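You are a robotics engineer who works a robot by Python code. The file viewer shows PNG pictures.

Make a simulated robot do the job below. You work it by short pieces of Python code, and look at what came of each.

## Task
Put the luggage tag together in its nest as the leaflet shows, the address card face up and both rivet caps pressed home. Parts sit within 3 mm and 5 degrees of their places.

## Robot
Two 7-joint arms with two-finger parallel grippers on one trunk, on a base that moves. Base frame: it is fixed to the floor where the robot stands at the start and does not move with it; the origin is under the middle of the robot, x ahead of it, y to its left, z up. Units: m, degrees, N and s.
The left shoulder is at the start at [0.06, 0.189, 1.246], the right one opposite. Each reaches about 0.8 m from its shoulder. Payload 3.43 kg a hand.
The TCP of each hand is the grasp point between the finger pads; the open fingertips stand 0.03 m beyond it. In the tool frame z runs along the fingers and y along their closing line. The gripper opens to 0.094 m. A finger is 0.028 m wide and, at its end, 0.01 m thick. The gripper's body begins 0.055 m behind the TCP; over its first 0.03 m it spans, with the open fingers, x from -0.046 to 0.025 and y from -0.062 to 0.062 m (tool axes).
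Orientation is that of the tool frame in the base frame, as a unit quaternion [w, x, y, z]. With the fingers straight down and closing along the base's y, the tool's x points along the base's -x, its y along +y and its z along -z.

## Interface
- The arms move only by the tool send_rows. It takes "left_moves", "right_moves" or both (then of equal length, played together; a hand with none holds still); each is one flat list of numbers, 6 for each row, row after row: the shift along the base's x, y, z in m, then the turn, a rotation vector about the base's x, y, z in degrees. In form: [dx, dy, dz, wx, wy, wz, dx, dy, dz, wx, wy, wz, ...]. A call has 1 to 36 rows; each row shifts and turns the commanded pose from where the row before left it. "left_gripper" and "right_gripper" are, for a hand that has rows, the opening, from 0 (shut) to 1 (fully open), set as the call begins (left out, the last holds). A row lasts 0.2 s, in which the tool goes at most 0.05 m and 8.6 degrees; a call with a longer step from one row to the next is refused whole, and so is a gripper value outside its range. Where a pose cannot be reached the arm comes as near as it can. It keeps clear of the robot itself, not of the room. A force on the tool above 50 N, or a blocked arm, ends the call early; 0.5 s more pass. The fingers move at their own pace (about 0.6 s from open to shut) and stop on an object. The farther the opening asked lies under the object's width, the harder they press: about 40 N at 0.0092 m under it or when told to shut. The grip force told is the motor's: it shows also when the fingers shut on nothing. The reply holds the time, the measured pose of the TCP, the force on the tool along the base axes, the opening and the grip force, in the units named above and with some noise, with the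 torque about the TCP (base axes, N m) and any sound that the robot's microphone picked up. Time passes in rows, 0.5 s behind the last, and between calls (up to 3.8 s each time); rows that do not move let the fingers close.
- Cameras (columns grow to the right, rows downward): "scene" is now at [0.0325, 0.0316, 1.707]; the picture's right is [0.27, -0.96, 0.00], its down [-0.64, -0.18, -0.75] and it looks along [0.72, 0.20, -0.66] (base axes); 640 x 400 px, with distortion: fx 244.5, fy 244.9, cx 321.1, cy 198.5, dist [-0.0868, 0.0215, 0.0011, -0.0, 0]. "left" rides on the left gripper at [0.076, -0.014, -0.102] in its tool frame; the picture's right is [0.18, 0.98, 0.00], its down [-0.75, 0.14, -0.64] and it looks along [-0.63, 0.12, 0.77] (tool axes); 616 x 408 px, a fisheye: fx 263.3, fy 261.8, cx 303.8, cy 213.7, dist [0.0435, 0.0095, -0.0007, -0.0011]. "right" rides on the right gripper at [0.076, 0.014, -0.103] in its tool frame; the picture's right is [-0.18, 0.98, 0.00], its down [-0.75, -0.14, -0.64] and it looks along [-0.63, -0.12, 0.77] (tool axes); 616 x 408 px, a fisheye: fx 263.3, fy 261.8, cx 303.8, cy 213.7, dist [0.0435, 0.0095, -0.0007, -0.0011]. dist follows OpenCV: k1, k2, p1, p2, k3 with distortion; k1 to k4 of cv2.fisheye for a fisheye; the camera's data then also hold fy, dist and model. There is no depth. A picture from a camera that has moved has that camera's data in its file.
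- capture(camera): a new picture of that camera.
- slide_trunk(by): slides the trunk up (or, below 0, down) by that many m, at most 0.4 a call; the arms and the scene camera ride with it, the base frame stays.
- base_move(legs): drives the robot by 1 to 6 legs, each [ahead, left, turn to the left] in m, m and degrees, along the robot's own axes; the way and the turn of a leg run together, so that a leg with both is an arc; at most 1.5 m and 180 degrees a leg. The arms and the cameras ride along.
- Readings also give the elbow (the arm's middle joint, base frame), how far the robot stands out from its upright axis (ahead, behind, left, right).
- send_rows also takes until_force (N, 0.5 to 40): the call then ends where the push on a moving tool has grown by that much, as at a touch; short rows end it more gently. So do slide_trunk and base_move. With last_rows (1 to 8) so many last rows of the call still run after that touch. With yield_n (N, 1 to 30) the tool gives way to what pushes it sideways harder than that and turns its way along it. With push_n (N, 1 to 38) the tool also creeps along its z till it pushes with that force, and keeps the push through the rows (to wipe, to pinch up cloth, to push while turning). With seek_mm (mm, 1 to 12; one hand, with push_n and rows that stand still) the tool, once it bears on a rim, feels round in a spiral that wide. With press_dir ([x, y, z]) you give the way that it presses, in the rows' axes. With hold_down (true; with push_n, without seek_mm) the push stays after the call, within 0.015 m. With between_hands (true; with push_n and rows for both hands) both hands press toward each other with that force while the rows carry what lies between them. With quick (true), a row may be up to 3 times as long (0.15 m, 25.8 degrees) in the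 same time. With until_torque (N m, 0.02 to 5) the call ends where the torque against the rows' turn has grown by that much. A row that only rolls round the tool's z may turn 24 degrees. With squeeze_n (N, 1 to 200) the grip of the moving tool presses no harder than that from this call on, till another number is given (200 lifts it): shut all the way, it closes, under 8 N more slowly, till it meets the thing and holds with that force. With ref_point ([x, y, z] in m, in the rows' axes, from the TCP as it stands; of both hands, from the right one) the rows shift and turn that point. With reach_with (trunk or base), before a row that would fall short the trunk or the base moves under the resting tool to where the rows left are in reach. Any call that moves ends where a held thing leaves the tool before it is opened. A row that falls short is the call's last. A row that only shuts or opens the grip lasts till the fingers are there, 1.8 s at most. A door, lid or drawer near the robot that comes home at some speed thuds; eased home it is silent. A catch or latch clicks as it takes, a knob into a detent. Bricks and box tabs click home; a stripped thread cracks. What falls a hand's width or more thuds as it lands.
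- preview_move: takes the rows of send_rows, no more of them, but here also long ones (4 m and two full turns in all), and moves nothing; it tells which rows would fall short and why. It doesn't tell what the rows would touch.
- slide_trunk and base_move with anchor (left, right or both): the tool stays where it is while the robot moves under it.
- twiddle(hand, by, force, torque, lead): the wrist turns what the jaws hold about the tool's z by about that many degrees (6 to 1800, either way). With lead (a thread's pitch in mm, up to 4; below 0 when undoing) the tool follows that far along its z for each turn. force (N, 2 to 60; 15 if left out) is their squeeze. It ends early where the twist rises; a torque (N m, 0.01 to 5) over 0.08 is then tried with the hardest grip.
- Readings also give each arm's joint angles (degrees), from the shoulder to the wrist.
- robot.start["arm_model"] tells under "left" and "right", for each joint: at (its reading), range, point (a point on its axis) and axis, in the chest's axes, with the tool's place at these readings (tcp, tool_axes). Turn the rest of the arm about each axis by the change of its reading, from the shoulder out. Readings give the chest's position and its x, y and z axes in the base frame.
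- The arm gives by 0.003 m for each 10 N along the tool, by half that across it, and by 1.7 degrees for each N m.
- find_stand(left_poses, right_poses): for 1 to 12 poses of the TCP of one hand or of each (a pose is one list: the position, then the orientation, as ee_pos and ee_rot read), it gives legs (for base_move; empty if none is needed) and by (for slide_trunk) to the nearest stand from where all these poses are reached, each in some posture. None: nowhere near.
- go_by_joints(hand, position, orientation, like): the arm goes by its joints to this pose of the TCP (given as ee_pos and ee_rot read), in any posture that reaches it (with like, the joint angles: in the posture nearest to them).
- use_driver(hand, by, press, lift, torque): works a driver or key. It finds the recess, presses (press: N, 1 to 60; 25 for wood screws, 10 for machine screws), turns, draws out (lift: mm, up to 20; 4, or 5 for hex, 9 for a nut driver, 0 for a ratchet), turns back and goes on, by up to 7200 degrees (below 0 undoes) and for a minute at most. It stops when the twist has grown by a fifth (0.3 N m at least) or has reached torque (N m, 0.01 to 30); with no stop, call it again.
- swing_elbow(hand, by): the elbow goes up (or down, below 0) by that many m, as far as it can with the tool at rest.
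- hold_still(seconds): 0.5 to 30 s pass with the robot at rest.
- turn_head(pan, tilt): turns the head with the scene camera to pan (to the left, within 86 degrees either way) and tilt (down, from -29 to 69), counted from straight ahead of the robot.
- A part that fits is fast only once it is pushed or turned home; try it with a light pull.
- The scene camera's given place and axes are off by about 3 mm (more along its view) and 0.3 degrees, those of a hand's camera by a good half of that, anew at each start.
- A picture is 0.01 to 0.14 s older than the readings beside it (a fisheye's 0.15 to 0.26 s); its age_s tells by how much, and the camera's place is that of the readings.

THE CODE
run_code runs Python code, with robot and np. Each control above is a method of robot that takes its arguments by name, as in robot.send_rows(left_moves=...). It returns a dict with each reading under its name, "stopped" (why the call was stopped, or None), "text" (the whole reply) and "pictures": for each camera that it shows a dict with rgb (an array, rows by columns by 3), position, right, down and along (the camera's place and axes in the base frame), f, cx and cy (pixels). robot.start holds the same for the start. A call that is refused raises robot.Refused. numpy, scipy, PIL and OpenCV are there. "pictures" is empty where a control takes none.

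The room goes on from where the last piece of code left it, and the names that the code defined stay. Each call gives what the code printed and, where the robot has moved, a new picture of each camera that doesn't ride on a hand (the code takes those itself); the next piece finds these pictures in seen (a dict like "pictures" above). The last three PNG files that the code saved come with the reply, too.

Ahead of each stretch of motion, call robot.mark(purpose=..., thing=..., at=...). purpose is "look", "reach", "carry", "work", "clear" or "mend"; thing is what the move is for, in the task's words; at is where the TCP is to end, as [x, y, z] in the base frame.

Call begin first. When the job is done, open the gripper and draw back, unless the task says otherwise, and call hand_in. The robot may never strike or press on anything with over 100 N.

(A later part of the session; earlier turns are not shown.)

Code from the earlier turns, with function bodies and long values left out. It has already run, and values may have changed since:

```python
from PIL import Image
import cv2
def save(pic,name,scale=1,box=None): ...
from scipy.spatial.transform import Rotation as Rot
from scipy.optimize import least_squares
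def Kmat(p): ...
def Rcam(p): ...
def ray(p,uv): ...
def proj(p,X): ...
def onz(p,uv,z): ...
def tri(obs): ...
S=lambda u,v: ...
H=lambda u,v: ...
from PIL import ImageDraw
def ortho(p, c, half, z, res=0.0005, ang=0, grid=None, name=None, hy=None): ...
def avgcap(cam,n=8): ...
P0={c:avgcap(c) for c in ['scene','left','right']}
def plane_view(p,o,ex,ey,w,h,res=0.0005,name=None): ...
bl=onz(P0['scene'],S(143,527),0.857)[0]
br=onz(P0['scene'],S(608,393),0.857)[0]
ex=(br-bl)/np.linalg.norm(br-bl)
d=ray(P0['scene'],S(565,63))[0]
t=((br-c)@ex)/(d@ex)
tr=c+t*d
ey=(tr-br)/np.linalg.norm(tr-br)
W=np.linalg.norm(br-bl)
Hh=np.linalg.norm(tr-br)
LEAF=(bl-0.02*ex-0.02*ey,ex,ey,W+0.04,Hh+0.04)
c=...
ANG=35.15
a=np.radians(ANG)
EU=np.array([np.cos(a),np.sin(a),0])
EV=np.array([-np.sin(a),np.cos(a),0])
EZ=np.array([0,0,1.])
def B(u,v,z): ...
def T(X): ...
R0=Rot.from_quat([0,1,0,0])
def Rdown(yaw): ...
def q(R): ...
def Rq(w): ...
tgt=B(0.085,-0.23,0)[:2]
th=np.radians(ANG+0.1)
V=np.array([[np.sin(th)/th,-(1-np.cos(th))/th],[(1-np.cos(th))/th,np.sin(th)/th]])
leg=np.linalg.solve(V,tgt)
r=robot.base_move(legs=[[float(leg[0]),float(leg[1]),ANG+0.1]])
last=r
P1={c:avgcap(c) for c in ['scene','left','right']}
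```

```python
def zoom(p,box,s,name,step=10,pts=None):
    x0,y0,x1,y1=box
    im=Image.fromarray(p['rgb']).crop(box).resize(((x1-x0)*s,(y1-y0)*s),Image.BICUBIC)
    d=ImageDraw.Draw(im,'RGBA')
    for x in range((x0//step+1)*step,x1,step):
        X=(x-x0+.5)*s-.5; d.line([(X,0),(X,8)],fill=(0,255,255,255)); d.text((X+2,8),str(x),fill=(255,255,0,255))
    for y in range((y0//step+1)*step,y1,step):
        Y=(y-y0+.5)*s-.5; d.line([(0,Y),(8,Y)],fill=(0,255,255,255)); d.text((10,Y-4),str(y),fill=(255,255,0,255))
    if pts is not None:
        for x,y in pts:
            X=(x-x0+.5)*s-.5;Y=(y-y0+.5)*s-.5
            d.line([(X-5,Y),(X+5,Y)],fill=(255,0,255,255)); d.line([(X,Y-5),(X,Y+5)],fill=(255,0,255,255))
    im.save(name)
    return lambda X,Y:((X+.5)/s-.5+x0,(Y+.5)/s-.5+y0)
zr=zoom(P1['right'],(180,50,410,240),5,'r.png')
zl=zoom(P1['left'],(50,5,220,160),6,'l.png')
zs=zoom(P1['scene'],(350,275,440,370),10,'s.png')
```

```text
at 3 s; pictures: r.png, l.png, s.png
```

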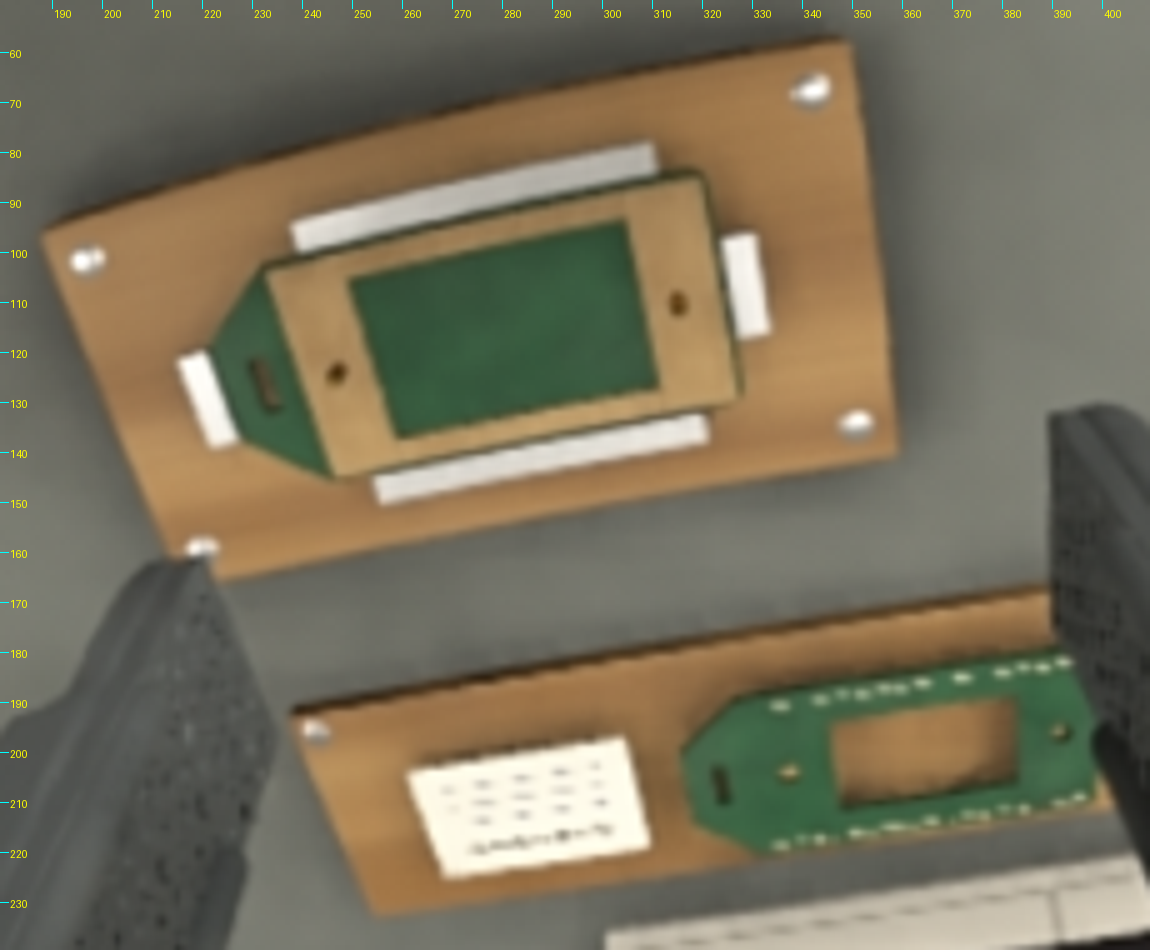

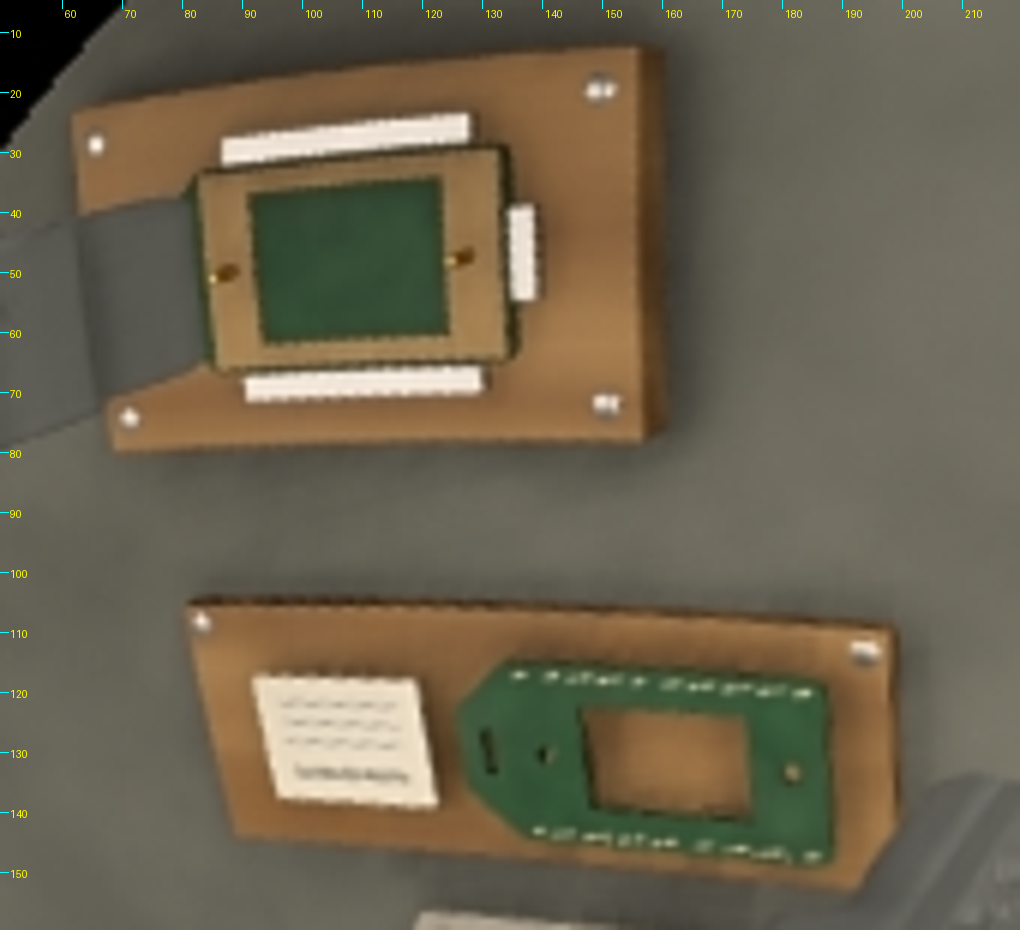

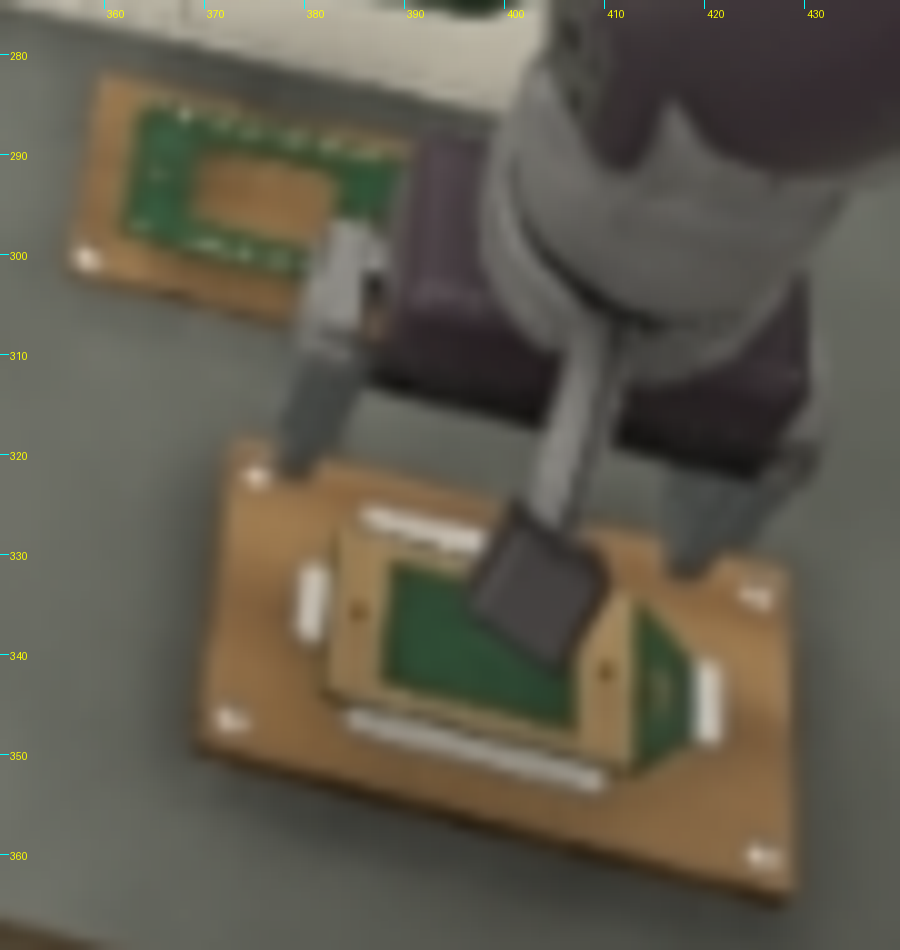

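```python
R1,L1,S1=P1['right'],P1['left'],P1['scene']
zl0=lambda X,Y:((X+.5)/6-.5+105,(Y+.5)/6-.5+115)
zr0=lambda X,Y:((X+.5)/8-.5+290,(Y+.5)/8-.5+175)
zs0=lambda X,Y:((X+.5)/10-.5+320,(Y+.5)/10-.5+230)
L0,Rr0,S0=P0['left'],P0['right'],P0['scene']
F={
'rec_nl':[(R1,zr(626,218)),(L1,zl(442,176)),(Rr0,zr0(655,399)),(L0,zl0(376,252))],
'rec_nr':[(R1,zr(348,279)),(L1,zl(248,193)),(L0,zl0(245,340))],
'rec_fl':[(R1,zr(660,389)),(L1,zl(449,335))],
'rec_fr':[(R1,zr(397,439)),(L1,zl(263,344))],
'scr_nl':[(R1,zr(811,91)),(L1,zl(601,90)),(Rr0,zr0(777,192)),(L0,zl0(444,125))],
'scr_fl':[(R1,zr(856,425)),(L1,zl(606,405))],
'scr_nr':[(R1,zr(88,262)),(L1,zl(97,144)),(L0,zl0(104,359))],
'card_nl':[(R1,zr(625,737)),(L1,zl(416,679))],
'card_nr':[(R1,zr(406,772)),(L1,zl(251,677))],
'card_fl':[(R1,zr(652,847)),(L1,zl(439,807))],
'card_fr':[(R1,zr(445,879)),(L1,zl(278,798))],
'hole_r':[(R1,zr(788,773)),(L1,zl(545,754)),(L0,zl0(717,611))],
'hole_l':[(R1,zr(1061,733)),(L1,zl(792,773)),(L0,zl0(916,533))],
'tray_scr':[(R1,zr(317,731)),(L1,zl(202,622))],
'tray_fr':[(R1,zr(374,916)),(L1,zl(236,838))],
'nest_fl':[(R1,zr(898,455)),(L1,zl(643,441))],
'nest_nl':[(R1,zr(851,41)),(L1,zl(637,46))],
'post_l':[(R1,zr(678,303)),(L1,zl(461,257))],
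'post_r':[(R1,zr(337,373)),(L1,zl(224,274))],
'capfar':[(R1,H(1201,258)),(L1,H(863,264)),(L0,H(927,169))],
'capnear':[(L1,H(893,182)),(L0,H(907,79))],
}
for k,o in F.items():
    X,res=tri(o); print(k,T(X),res)
```

```text
rec_nl [ 0.4091 -0.3423  0.8692] [array([0.7, 0.9]), array([-0.3, -0.2]), array([-0.5,  0.2]), array([ 0.2, -0.6])]
rec_nr [ 0.4101 -0.4065  0.8673] [array([0.2, 0.9]), array([-0.2,  0.1]), array([-0.2, -0.7])]
rec_fl [ 0.4502 -0.3429  0.8675] [array([-0. ,  0.2]), array([ 0. , -0.1])]
rec_fr [ 0.4509 -0.407   0.8654] [array([-0. ,  0.2]), array([ 0.1, -0.1])]
scr_nl [ 0.389  -0.2988  0.8653] [array([0.3, 1.3]), array([-0.4, -0.8]), array([-0.4,  0.6]), array([ 0.6, -0.7])]
scr_fl [ 0.4689 -0.2986  0.8641] [array([-0.1,  0.4]), array([ 0.1, -0.3])]
scr_nr [ 0.391  -0.4683  0.8601] [array([0.1, 0.8]), array([-0.6, -0.3]), array([ 0.3, -0.5])]
card_nl [ 0.5498 -0.3703  0.8632] [array([ 0.1, -0.4]), array([-0.2,  0.3])]
card_nr [ 0.5518 -0.4348  0.8613] [array([ 0. , -0.1]), array([-0.1,  0.1])]
card_fl [ 0.5911 -0.3701  0.8631] [array([ 0.1, -0.5]), array([-0.2,  0.4])]
card_fr [ 0.5929 -0.4345  0.8618] [array([ 0.2, -0.6]), array([-0.3,  0.4])]
hole_r [ 0.5688 -0.3274  0.8668] [array([ 0.1, -0. ]), array([-0.6,  0.1]), array([ 0.4, -0.3])]
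hole_l [ 0.568  -0.2491  0.8678] [array([ 0.1, -0.1]), array([-0.7,  0.2]), array([ 0.3, -0.4])]
tray_scr [ 0.5379 -0.4591  0.8527] [array([ 0.1, -0.4]), array([-0.2,  0.3])]
tray_fr [ 0.6135 -0.466   0.852 ] [array([ 0.1, -0.3]), array([-0.1,  0.2])]
nest_fl [ 0.4787 -0.2889  0.8631] [array([-0. ,  0.2]), array([ 0.1, -0.1])]
nest_nl [ 0.3789 -0.2891  0.8642] [array([-0.1,  0.8]), array([ 0.2, -0.6])]
post_l [ 0.4293 -0.3352  0.8712] [array([-0. ,  0.5]), array([ 0.1, -0.3])]
post_r [ 0.4304 -0.4153  0.8688] [array([-0. ,  0.4]), array([ 0.1, -0.3])]
capfar [0.4934 0.1526 0.8603] [array([-0. ,  0.6]), array([-0.3, -0. ]), array([ 0. , -0.7])]
capnear [0.4206 0.149  0.8621] [array([0., 0.]), array([-0., -0.])]
at 3 s; pictures: none, as the robot has not moved
```

```python
def pose(hand,r=None):
    r=r or last
    return np.array(r[hand+'_ee_pos'],float),Rq(r[hand+'_ee_rot'])
def path_rows(p0,R0_,pts,R1_,v=0.03,w=7.0,nmin=3,rot_end=1.0):
    """smooth Bezier path from p0 by control points pts (last = goal); eased timing"""
    C=np.array([p0]+list(pts),float)
    from math import comb
    k=len(C)-1; t=np.linspace(0,1,400)
    cur=sum(comb(k,i)*(t**i*(1-t)**(k-i))[:,None]*C[i] for i in range(k+1))
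    L=np.r_[0,np.cumsum(np.linalg.norm(np.diff(cur,axis=0),axis=1))]
    rv=(R1_*R0_.inv()).as_rotvec(degrees=True)
    n=int(max(nmin,np.ceil(1.3*L[-1]/v),np.ceil(1.3*np.linalg.norm(rv)/w/rot_end)))
    s=np.linspace(0,1,n+1); s=0.45*s+0.55*(3*s**2-2*s**3)
    if L[-1]>1e-9: Pp=np.stack([np.interp(s*L[-1],L,cur[:,i]) for i in range(3)],1)
    else: Pp=np.repeat(C[:1],n+1,0)
    sr=np.clip(s/rot_end,0,1)
    return np.c_[np.diff(Pp,axis=0),np.diff(sr)[:,None]*rv]
def brief(r,hand):
    p,R=pose(hand,r); z=R.apply([0,0,1]); y=R.apply([0,1,0])
    print(hand,'uvz',T(p),'yaw %.2f'%(np.degrees(np.arctan2(-y[0],y[1]))-ANG),'tilt',np.degrees(T(z)[:2]).round(2),'F',T(r[hand+'_contact_force']).round(1),'M',r[hand+'_wrist_torque'],'open',r[hand+'_opening'],'grip',r[hand+'_gripper_force'],'stopped',r['stopped'],'t',r['time_s'])
    extra=[l for l in r['text'].split('\n') if not l.startswith(('left_','right_','time_s','trunk','robot x','stands','chest','head'))]
    if extra: print('   ',extra)
def send(hand,rows,grip=None,**kw):
    global last
    a={hand+'_moves':[float(x) for x in np.array(rows).ravel()]}
    if grip is not None: a[hand+'_gripper']=float(grip)
    r=robot.send_rows(**a,**kw); last=r; brief(r,hand); return r
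def mark(purpose,thing,at): robot.mark(purpose=purpose,thing=thing,at=[float(x) for x in at])
def preview(hand,rows): print(robot.preview_move(**{hand+'_moves':[float(x) for x in np.array(rows).ravel()]})['text'])
print(robot.capture(camera='right').keys())
POSES={'P0':robot.start,'P1':last}
p,R=pose('right')
goal=B(0.571,-0.402,0.935)
rows=path_rows(p,R,[B(0.55,-0.395,1.02),goal],Rdown(ANG+90),w=8.0)
print(len(rows))
preview('right',np.r_[rows,[[0,0,-0.05,0,0,0]]])
```

```text
dict_keys(['stopped', 'text', 'taken', 'pictures'])
15
every row is in reach
at 3 s; pictures: scene
```

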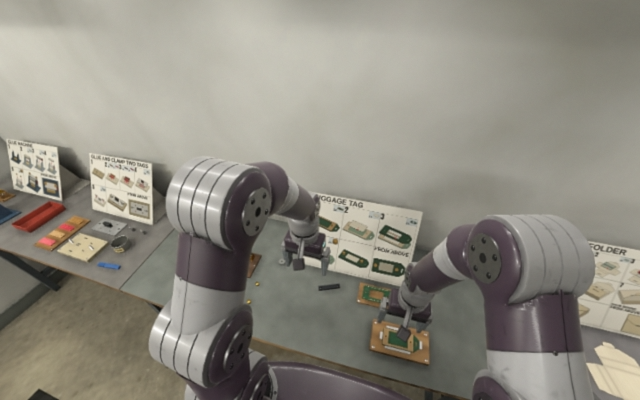

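```python
mark('reach','address card',goal)
r=send('right',rows,grip=0.062/0.094)
print(r['right_joint angles'])
P2={c:avgcap(c) for c in ['scene','left','right']}; POSES['P2']=r
save(P2['left'],'l.png',2); save(P2['right'],'r.png',2)
```

```text
right uvz [ 0.569  -0.4038  0.9351] yaw 89.82 tilt [0.05 0.15] F [-0.8  0.6 -0.5] M [-0.01, -0.01, -0.02] open 0.0621 grip 0.0 stopped None t 6.7
    ["right joints allow a turn about the tool's z of: [260.0, -80.0]"]
[-2.8, 48.8, 21.1, 85.3, 0.4, 24.7, -87.8]
at 7 s; pictures: scene, l.png, r.png
```

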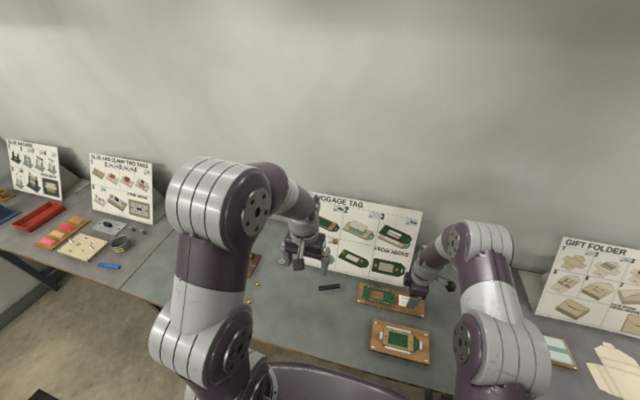

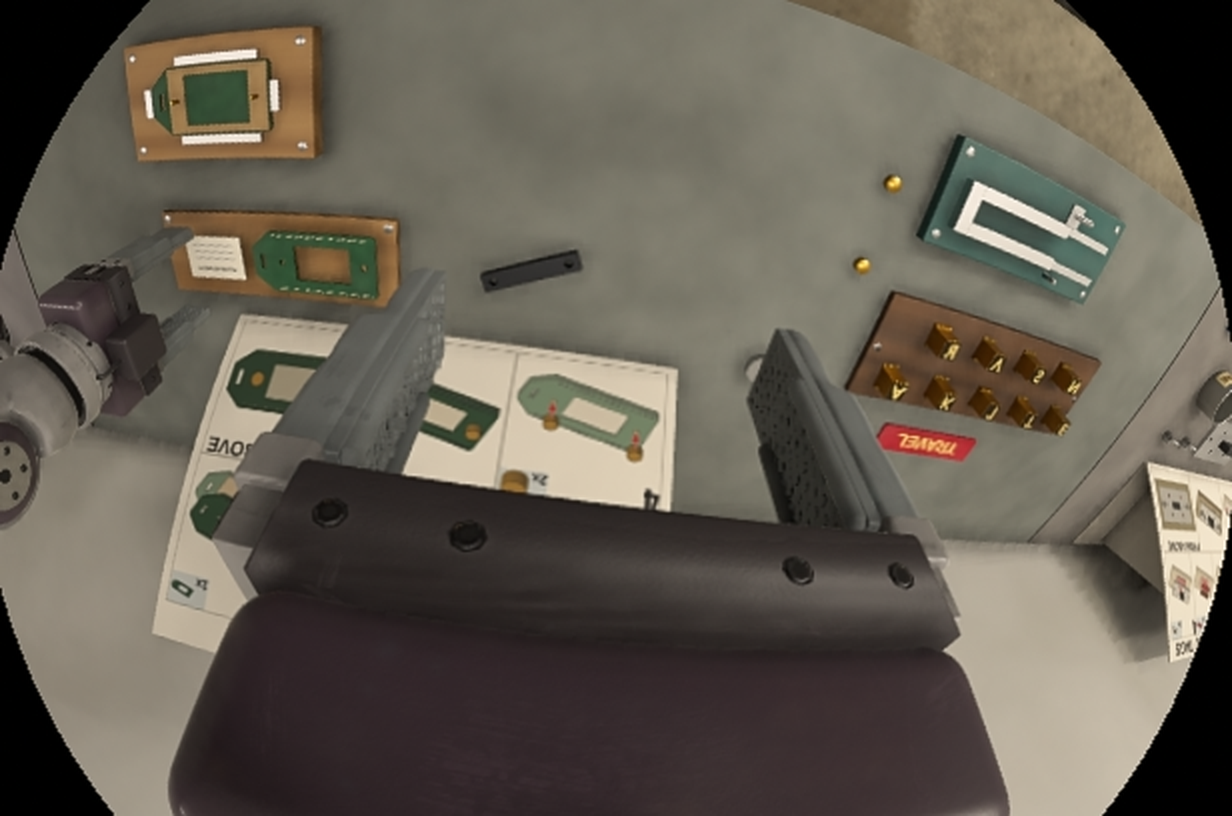

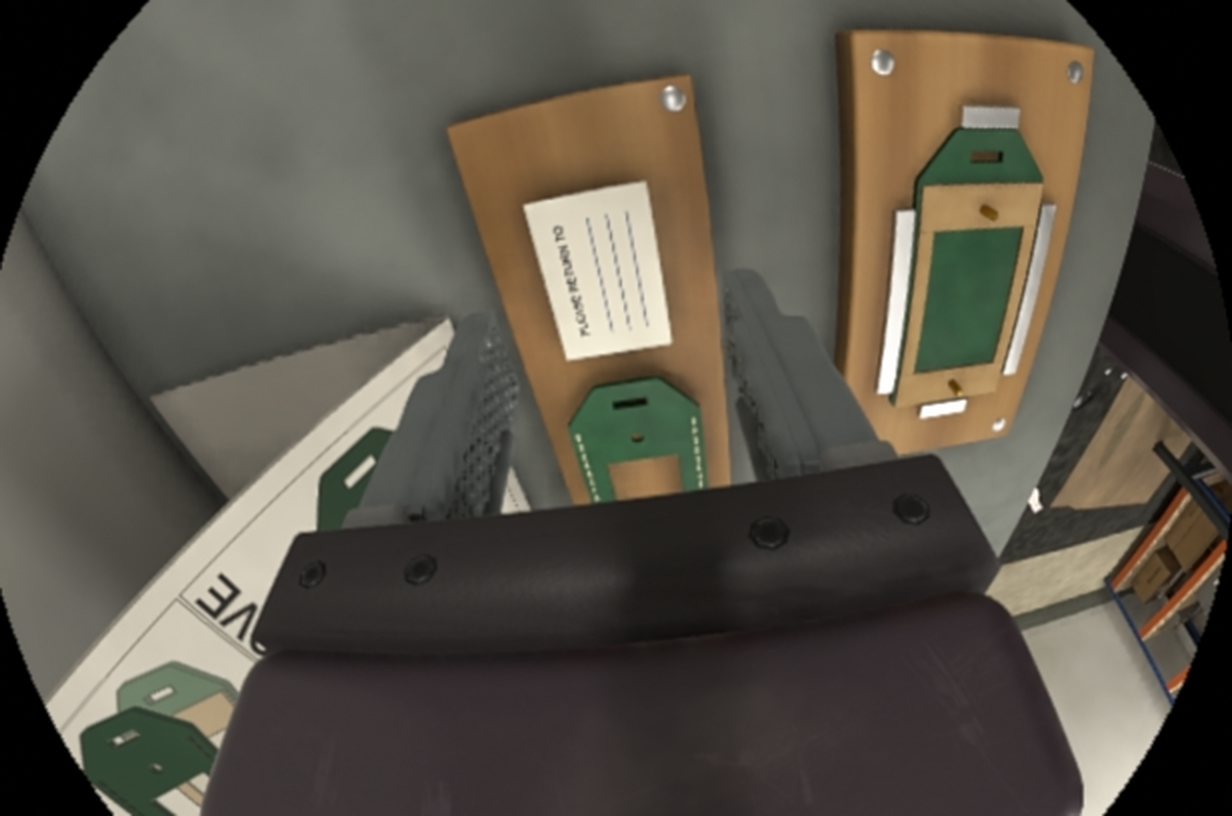

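```python
from scipy.ndimage import map_coordinates, gaussian_filter1d
def edge_pts(p,A,Bp,pol,srch=3.0,t0=0.1,t1=0.9,ch=(1,0,0),inside=None,ming=4):
    """subpixel edge near the 3D segment A-B. pol=+1: brighter toward inside."""
    img=p['rgb'].astype(float)@np.array(ch,float)
    A=np.array(A);Bp=np.array(Bp)
    n=max(4,int(np.linalg.norm(np.diff(proj(p,[A,Bp]),axis=0))*(t1-t0)))
    out=[]
    for t in np.linspace(t0,t1,n):
        X=A+(Bp-A)*t; a,b=proj(p,[X,X+(Bp-A)*0.01]); tg=(b-a)/np.linalg.norm(b-a); nr=np.array([-tg[1],tg[0]])
        if (proj(p,X+(inside-X)*0.05)[0]-a)@nr<0: nr=-nr
        s=np.arange(-srch-2,srch+2.01,0.1); Q=a+s[:,None]*nr
        pr=map_coordinates(img,[Q[:,1],Q[:,0]],order=1)
        g=gaussian_filter1d(pr,6,order=1)*10*pol
        m=np.abs(s)<=srch; i=np.argmax(np.where(m,g,-1e9))
        if g[i]>ming and abs(s[i])<srch-0.15: out.append(Q[i])
    return np.array(out).reshape(-1,2)
def rect(x):
    u,v,z,yaw,Wd,Ln=x; c,s=np.cos(np.radians(yaw)),np.sin(np.radians(yaw))
    return np.array([B(u+c*a*Wd/2-s*b*Ln/2,v+s*a*Wd/2+c*b*Ln/2,z) for a,b in [(-1,1),(-1,-1),(1,-1),(1,1)]]) # nl,nr,fr,fl
def rect_edges(p,x,pol,sides=(0,1,2,3),**kw):
    C=rect(x); return {i:edge_pts(p,C[i],C[(i+1)%4],pol,inside=C.mean(0),**kw) for i in sides}
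def line_res(p,uv,A,Bp):
    if len(uv)==0: return np.zeros(0)
    n=np.cross(A-p['position'],Bp-p['position']); n/=np.linalg.norm(n)
    return ray(p,uv)@n*p['f']
def corr(p,c):
    """c: rotation (deg) and shift (mm) in camera axes"""
    M=Rcam(p); M2=Rot.from_rotvec(c[:3],degrees=True).as_matrix().T@M
    o=dict(p); o['right'],o['down'],o['along']=M2; o['position']=p['position']+np.array(c[3:6])*1e-3@M
    return o
R2,L2=P2['right'],P2['left']
zr2=zoom(R2,(410,5,560,235),5,'r.png')
zr2b=zoom(R2,(215,30,380,260),5,'l.png')
for k,uv in dict(card_nl=(672,344),card_nr=(646,181),card_fl=(567,361),card_fr=(523,205),rec_nl=(994,363),rec_nr=(1023,227),rec_fl=(915,373),rec_fr=(934,231),tray_fr=(447,128),hole_r=(637,437),scr_nr=(1075,71),scr_nl=(998,425),tray_scr=(673,98)).items():
    X,res=tri([F[k][0],(R2,H(*uv))]); print(k,T(X),res)
```

```text
card_nl [ 0.5485 -0.3712  0.8642] [array([-0.7, -0.6]), array([-0.9,  1.5])]
card_nr [ 0.5489 -0.435   0.864 ] [array([-0.9, -0.5]), array([-1.1,  2. ])]
card_fl [ 0.59   -0.3709  0.8639] [array([-0.6, -0.6]), array([-0.9,  1.4])]
card_fr [ 0.5902 -0.4351  0.8646] [array([-0.8, -0.6]), array([-1.1,  2. ])]
rec_nl [ 0.4062 -0.3443  0.8711] [array([-1.8, -0.9]), array([-1.4,  1.8])]
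rec_nr [ 0.4071 -0.4076  0.8705] [array([-1.9, -0.5]), array([-1.7,  2.2])]
rec_fl [ 0.4472 -0.3444  0.8707] [array([-1.7, -1. ]), array([-1.5,  2.1])]
rec_fr [ 0.4479 -0.4075  0.8697] [array([-1.7, -0.6]), array([-1.6,  2.4])]
tray_fr [ 0.6103 -0.4659  0.8549] [array([-0.7, -0.4]), array([-0.9,  1.8])]
hole_r [ 0.5688 -0.328   0.8654] [array([-0.5, -0.6]), array([-0.7,  1. ])]
scr_nr [ 0.3882 -0.4673  0.8668] [array([-2. , -0.1]), array([-1.8,  2.4])]
scr_nl [ 0.3863 -0.3004  0.8661] [array([-1.4, -0.8]), array([-1. ,  1.3])]
tray_scr [ 0.5356 -0.4596  0.8556] [array([-1.1, -0.4]), array([-1.2,  2.3])]
at 7 s; pictures: r.png, l.png
```

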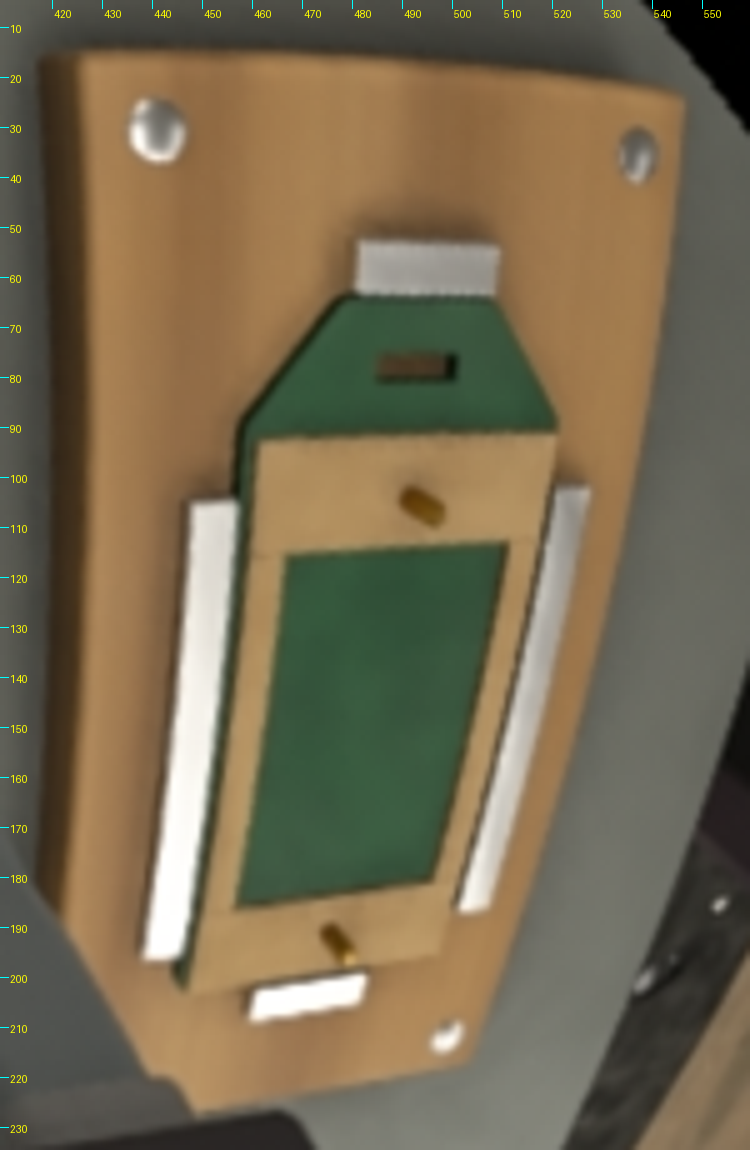

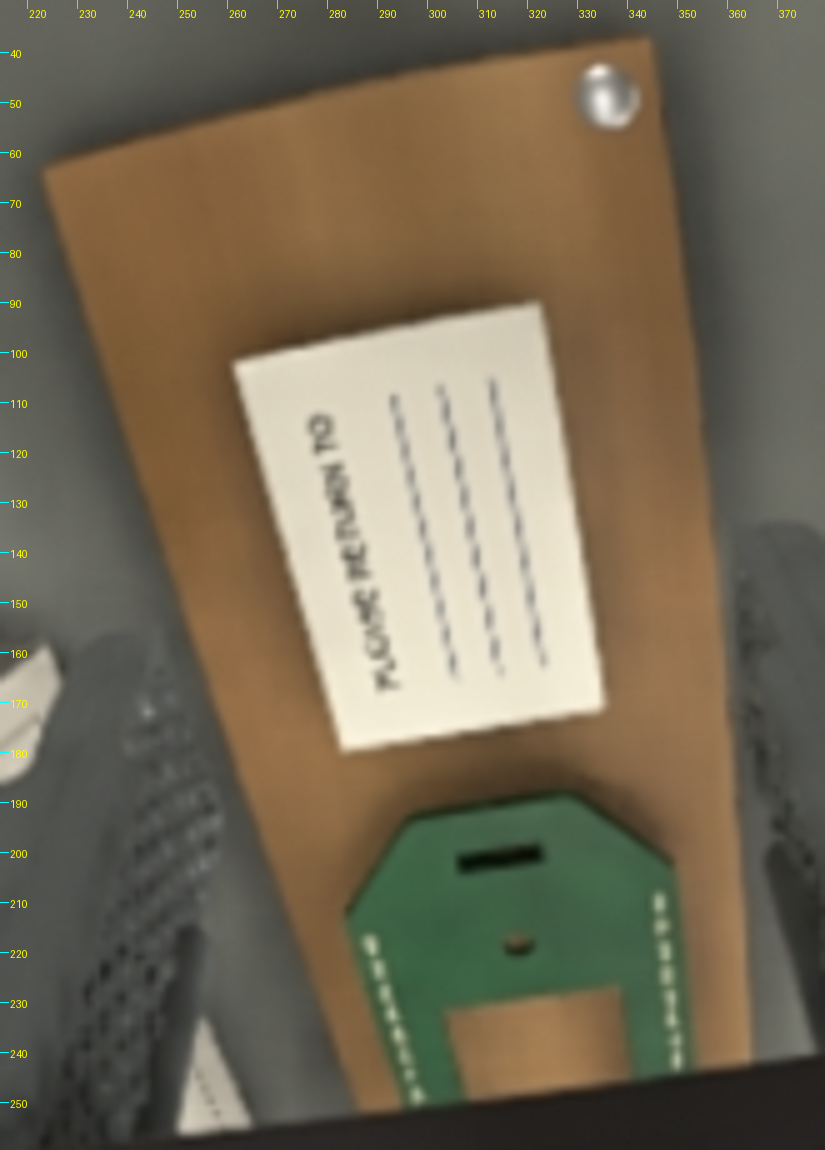

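```python
VIEWS={'R0':(Rr0,'r'),'L0':(L0,'l'),'R1':(R1,'r'),'L1':(L1,'l'),'R2':(R2,'r'),'L2':(L2,'l')}
RECT={'card':[0.5700,-0.4028,0.8635,0,0.041,0.064],'rec':[0.4285,-0.3755,0.869,0,0.041,0.064],'nest':[0.4285,-0.3835,0.864,0,0.10,0.189]}
CC={'r':np.zeros(6),'l':np.zeros(6)}; VC={}
def cv_(n): 
    p,c=VIEWS[n]; return corr(corr(p,CC[c]),VC.get(n,np.zeros(6)))
EOBS={}
def collect():
    for n in ['R1','L1','R2']:
        EOBS[('card',n)]=rect_edges(cv_(n),RECT['card'],+1,ch=(.3,.5,.2),srch=3.5)
    for n in ['R1','L1','R2','L2']:
        EOBS[('rec',n)]=rect_edges(cv_(n),RECT['rec'],-1,ch=(.5,.4,.1),srch=3.5)
PTS={k:[( [n for n in VIEWS if VIEWS[n][0] is p][0],uv) for p,uv in F[k]] for k in ['scr_nl','scr_fl','scr_nr','hole_r','hole_l','tray_scr','tray_fr','nest_fl','nest_nl','capfar','capnear']}
PTS['scr_nr'].append(('R2',zr2(637,155))); PTS['scr_nl'].append(('R2',zr2(446,1035))); PTS['tray_scr'].append(('R2',zr2b(607,96)))
PTS['tray_fr'].append(('R2',zr2b(41,172))); PTS['hole_r'].append(('R2',zr2b(518,944)))
PTS['nest_nl'].append(('R2',zr2(471,1060))); PTS['nest_fl'].append(('R2',zr2(197,1114)))
PTS['nest_nr']=[('R1',zr(39,236)),('L1',zl(70,114)),('R2',zr2(686,97))]
PTS['tray_nr']=[('R1',zr(292,716)),('L1',zl(187,607)),('R2',zr2b(652,37))]
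PTS['leaf_br']=[('R1',zr(604,932)),('L1',zl(421,912)),('R2',H(448,318))]
PX={k:T(tri([(VIEWS[n][0],uv) for n,uv in o])[0]) for k,o in PTS.items()}
def bundle(verbose=True):
    rk=sorted({k for k,n in EOBS}); vk=list(VIEWS); pk=list(PTS)
    x0=np.r_[CC['r'],CC['l'],np.concatenate([VC.get(n,np.zeros(6)) for n in vk]),np.concatenate([RECT[k] for k in rk]),np.concatenate([PX[k] for k in pk])]
    def unpack(x):
        CC['r']=x[:6];CC['l']=x[6:12];i=12
        for n in vk: VC[n]=x[i:i+6];i+=6
        for k in rk: RECT[k]=x[i:i+6];i+=6
        for k in pk: PX[k]=x[i:i+3];i+=3
    def f(x):
        unpack(x); V={n:cv_(n) for n in vk}
        out=[CC[c]/np.array([.17,.17,.17,1.5,1.5,2]) for c in 'rl']
        for n in vk: out.append(VC[n]/(np.array([.08,.08,.08,1,1,1]) if n[1:]=='0' else np.array([.04,.04,.04,.25,.25,.25])))
        for (k,n),E in EOBS.items():
            C=rect(RECT[k])
            for i,uv in E.items():
                if len(uv): out.append(line_res(V[n],uv,C[i],C[(i+1)%4])/(0.2*np.sqrt(len(uv)/2)))
        for k in pk:
            for n,uv in PTS[k]: out.append((proj(V[n],B(*PX[k]))[0]-uv)/0.4)
        return np.concatenate(out)
    s=least_squares(f,x0,x_scale='jac',loss='soft_l1',f_scale=2); unpack(s.x)
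    cov=np.linalg.pinv(s.jac.T@s.jac); sd=np.sqrt(np.diag(cov))
    if verbose:
        print('cost',s.cost); print('r',CC['r'],sd[:6]); print('l',CC['l'],sd[6:12])
        for n in vk: print(n,VC[n].round(2))
        for j,k in enumerate(rk): print(k,RECT[k],sd[12+6*len(vk)+6*j:][:4])
        for k in pk: print(k,PX[k])
collect(); bundle(False); collect(); bundle()
```

```text
cost 197.74386027268076
r [-0.2183 -0.0754 -0.0188 -1.7608 -0.5417  2.7529] [0.1139 0.115  0.1116 0.6539 1.1254 1.3423]
l [-0.0027 -0.1431 -0.0785 -0.1847  0.6774 -2.4154] [0.1183 0.1222 0.1152 1.0074 1.1401 1.534 ]
R0 [-0.03  0.    0.01  0.03  0.88  0.04]
L0 [ 0.    0.07 -0.06  0.75 -0.46  0.43]
R1 [ 0.01  0.03 -0.04 -0.02 -0.08 -0.03]
L1 [-0.03 -0.01 -0.   -0.03  0.16  0.05]
R2 [-0.01 -0.03  0.04 -0.02  0.01  0.06]
L2 [ 0.03 -0.02  0.01 -0.02 -0.11 -0.11]
card [ 0.5707 -0.4042  0.865   0.2969  0.0407  0.0629] [0.0005 0.0006 0.0017 0.2435]
rec [ 0.4298 -0.3768  0.8696  0.3755  0.0412  0.0633] [0.0005 0.0005 0.0016 0.2515]
scr_nl [ 0.3891 -0.3018  0.8647]
scr_fl [ 0.4691 -0.3014  0.8651]
scr_nr [ 0.3906 -0.4671  0.8654]
hole_r [ 0.5701 -0.3299  0.8663]
hole_l [ 0.5696 -0.2518  0.866 ]
tray_scr [ 0.5374 -0.4596  0.8562]
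tray_fr [ 0.6107 -0.4656  0.8572]
nest_fl [ 0.4779 -0.293   0.8626]
nest_nl [ 0.3793 -0.2922  0.8643]
capfar [0.4962 0.1569 0.8529]
capnear [0.4215 0.1545 0.8523]
nest_nr [ 0.3813 -0.4767  0.8653]
tray_nr [ 0.5308 -0.4661  0.8556]
leaf_br [ 0.6346 -0.3955  0.8543]
at 7 s; pictures: none, as the robot has not moved
```

```python
for (k,n),E in EOBS.items():
    C=rect(RECT[k]); print(k,n,[ '%d %.2f/%.2f'%(len(uv),line_res(cv_(n),uv,C[i],C[(i+1)%4]).mean(),line_res(cv_(n),uv,C[i],C[(i+1)%4]).std()) for i,uv in E.items()])
for k in PTS: print(k,[(n,(proj(cv_(n),B(*PX[k]))[0]-uv).round(1)) for n,uv in PTS[k]])
def toolpts(r,hand,Q):
    p,R=pose(hand,r); return p+R.apply(Q)
def fingerpts(o): return np.array([[x,s*o/2,z] for s in (-1,1) for x,z in [(0,.03),(.007,.03),(-.007,.03),(.014,.03),(-.014,.03),(.014,.0),(-.014,.0)]])
zoom(R1,(170,110,440,260),5,'r.png',pts=proj(corr(R1,CC['r']),toolpts(POSES['P1'],'right',fingerpts(0.094))))
zoom(R2,(170,110,440,260),5,'l.png',pts=proj(corr(R2,CC['r']),toolpts(POSES['P2'],'right',fingerpts(0.0621))))
zoom(L2,(20,95,130,205),9,'s.png',pts=proj(cv_('L2'),toolpts(POSES['P2'],'right',fingerpts(0.0621))))
```

```text
card R1 ['35 0.22/0.11', '17 0.20/0.10', '33 0.16/0.12', '17 0.02/0.08']
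card L1 ['21 0.08/0.09', '16 0.04/0.08', '21 -0.04/0.10', '17 0.04/0.08']
card R2 ['66 -0.11/0.11', '50 -0.10/0.10', '64 -0.05/0.09', '42 -0.03/0.13']
rec R1 ['45 -0.07/0.07', '27 -0.07/0.11', '43 -0.05/0.10', '27 -0.02/0.08']
rec L1 ['25 0.04/0.10', '20 0.06/0.11', '25 -0.10/0.09', '21 -0.02/0.11']
rec R2 ['55 0.07/0.06', '35 0.04/0.07', '57 0.07/0.08', '32 0.02/0.07']
rec L2 ['25 -0.03/0.10', '20 -0.02/0.08', '25 0.06/0.10', '21 0.02/0.10']
scr_nl [('R1', array([-0.1,  0. ])), ('L1', array([-0.1, -0.3])), ('R0', array([0. , 0.2])), ('L0', array([ 0.3, -0.1])), ('R2', array([-0.,  0.]))]
scr_fl [('R1', array([-0. ,  0.1])), ('L1', array([ 0.1, -0.1]))]
scr_nr [('R1', array([ 0. , -0.1])), ('L1', array([-0.3, -0.2])), ('L0', array([0. , 0.2])), ('R2', array([-0.1,  0. ]))]
hole_r [('R1', array([0.1, 0.2])), ('L1', array([0.1, 0.2])), ('L0', array([0.1, 0.1])), ('R2', array([ 0.3, -0.2]))]
hole_l [('R1', array([ 0. , -0.1])), ('L1', array([-0.1,  0.2])), ('L0', array([-0. , -0.1]))]
tray_scr [('R1', array([0.2, 0.1])), ('L1', array([0.3, 0.3])), ('R2', array([ 0.2, -0.2]))]
tray_fr [('R1', array([0.3, 0.2])), ('L1', array([-0.1, -0.4])), ('R2', array([-0. , -0.1]))]
nest_fl [('R1', array([-1.2, -1.1])), ('L1', array([-0.3, -0.8])), ('R2', array([-31. ,   2.7]))]
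nest_nl [('R1', array([-0.4, -0.2])), ('L1', array([0., 0.])), ('R2', array([-0.2,  0.4]))]
capfar [('R1', array([ 0.1, -0.1])), ('L1', array([-0.2,  0.3])), ('L0', array([-0. , -0.2]))]
capnear [('L1', array([0.1, 0.1])), ('L0', array([-0.1, -0. ]))]
nest_nr [('R1', array([-0., -0.])), ('L1', array([-0.1, -0. ])), ('R2', array([-0.,  0.]))]
tray_nr [('R1', array([-0.4,  0. ])), ('L1', array([-0.2, -0.7])), ('R2', array([-0.2,  0.3]))]
leaf_br [('R1', array([0.2, 0.5])), ('L1', array([ 0.1, -0.1])), ('R2', array([ 0.1, -0.2]))]
at 7 s; pictures: r.png, l.png, s.png
```

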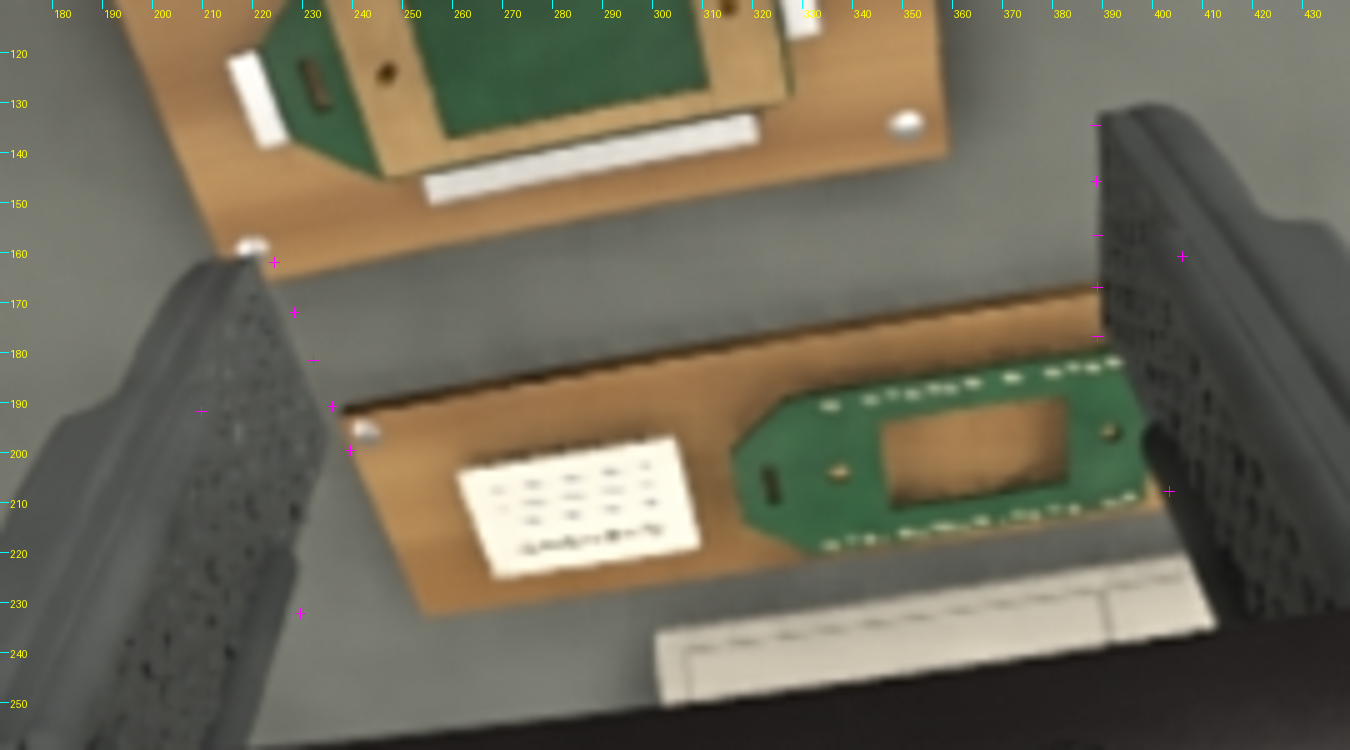

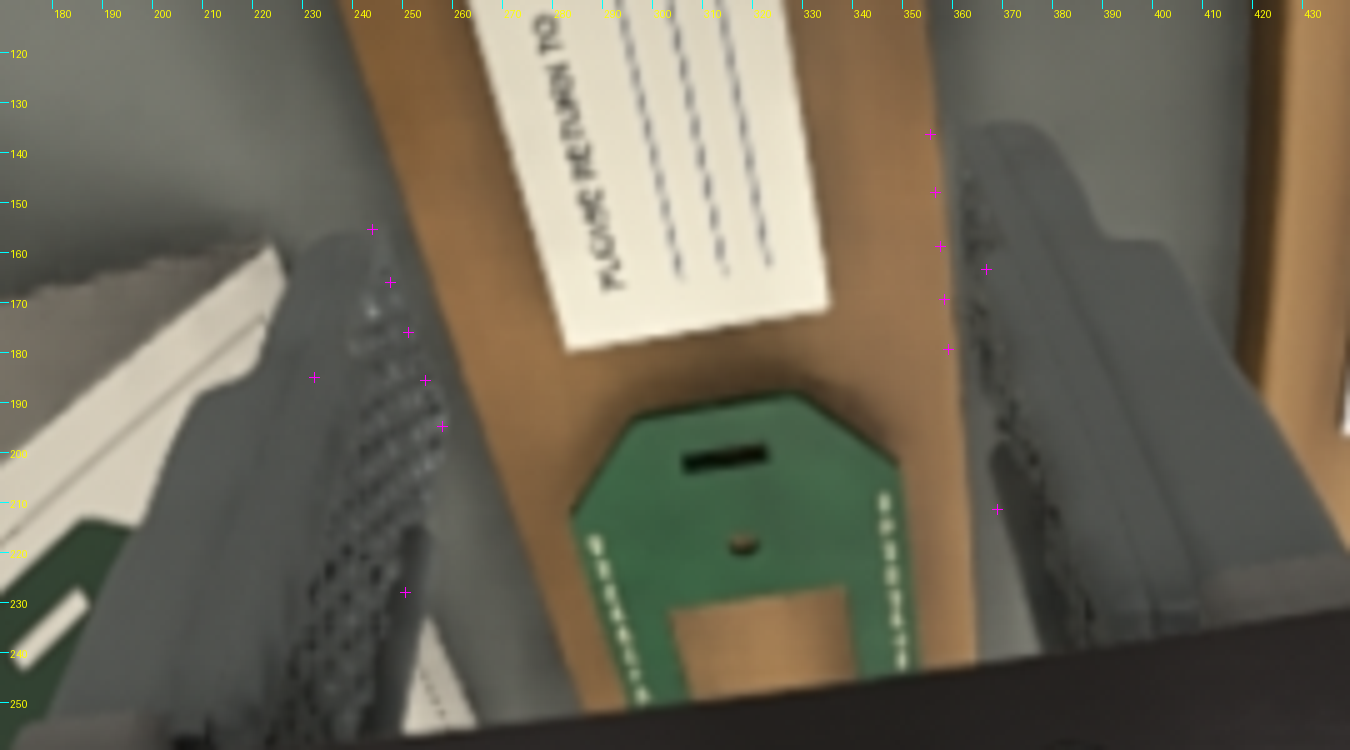

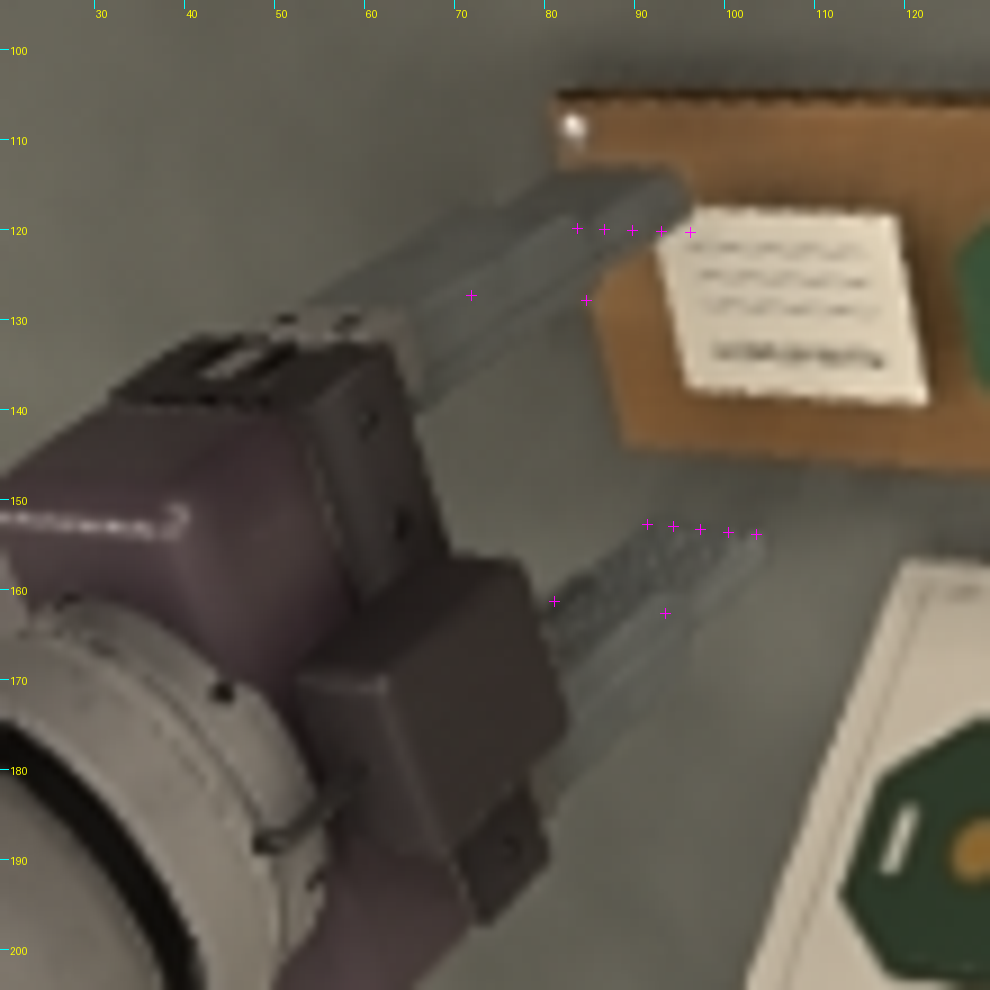

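```python
PTS['nest_fl']=PTS['nest_fl'][:2]; del PTS['nest_fl']; del PX['nest_fl']
for i in range(5):
    c=robot.capture(camera='right'); p=c['pictures']['right']; print(p['position'],p['right'],p['age_s'],c['taken'])
print(c['text'])
for n,Pn in [('P0',P0),('P1',P1),('P2',P2)]:
    for h in ['left','right']:
        p,R=pose(h,POSES[n]); c=Pn[h]
        print(n,h,R.inv().apply(c['position']-p),R.inv().apply(Rcam(c)).ravel())
```

```text
[ 0.7277 -0.0731  1.0377] [-0.9103 -0.4138  0.0024] 0.246 
[ 0.7277 -0.0731  1.0377] [-0.9103 -0.4138  0.0024] 0.246 
[ 0.7277 -0.0731  1.0377] [-0.9103 -0.4138  0.0024] 0.246 
[ 0.7277 -0.0731  1.0377] [-0.9103 -0.4138  0.0024] 0.246 
[ 0.7277 -0.0731  1.0377] [-0.9103 -0.4138  0.0024] 0.246 
taken
P0 left [ 0.0761 -0.0142 -0.1032] [ 0.184   0.9829  0.0002 -0.754   0.1413 -0.6415 -0.6306  0.1179  0.7671]
P0 right [ 0.0764  0.0143 -0.1007] [-0.1852  0.9827 -0.0002 -0.7548 -0.1424 -0.6403 -0.6292 -0.1184  0.7682]
P1 left [ 0.0764 -0.0126 -0.1008] [ 0.1849  0.9828  0.0009 -0.7524  0.1422 -0.6432 -0.6322  0.1183  0.7657]
P1 right [ 0.0768  0.0135 -0.1042] [-0.1855  0.9826 -0.001  -0.754  -0.143  -0.6411 -0.6301 -0.1182  0.7675]
P2 left [ 0.0763 -0.0125 -0.1008] [ 0.1849  0.9828  0.0007 -0.7524  0.1421 -0.6432 -0.6322  0.1184  0.7657]
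P2 right [ 0.0747  0.0157 -0.1028] [-0.1827  0.9832 -0.0028 -0.7544 -0.142  -0.6408 -0.6304 -0.115   0.7677]
at 7 s; pictures: none, as the robot has not moved
```

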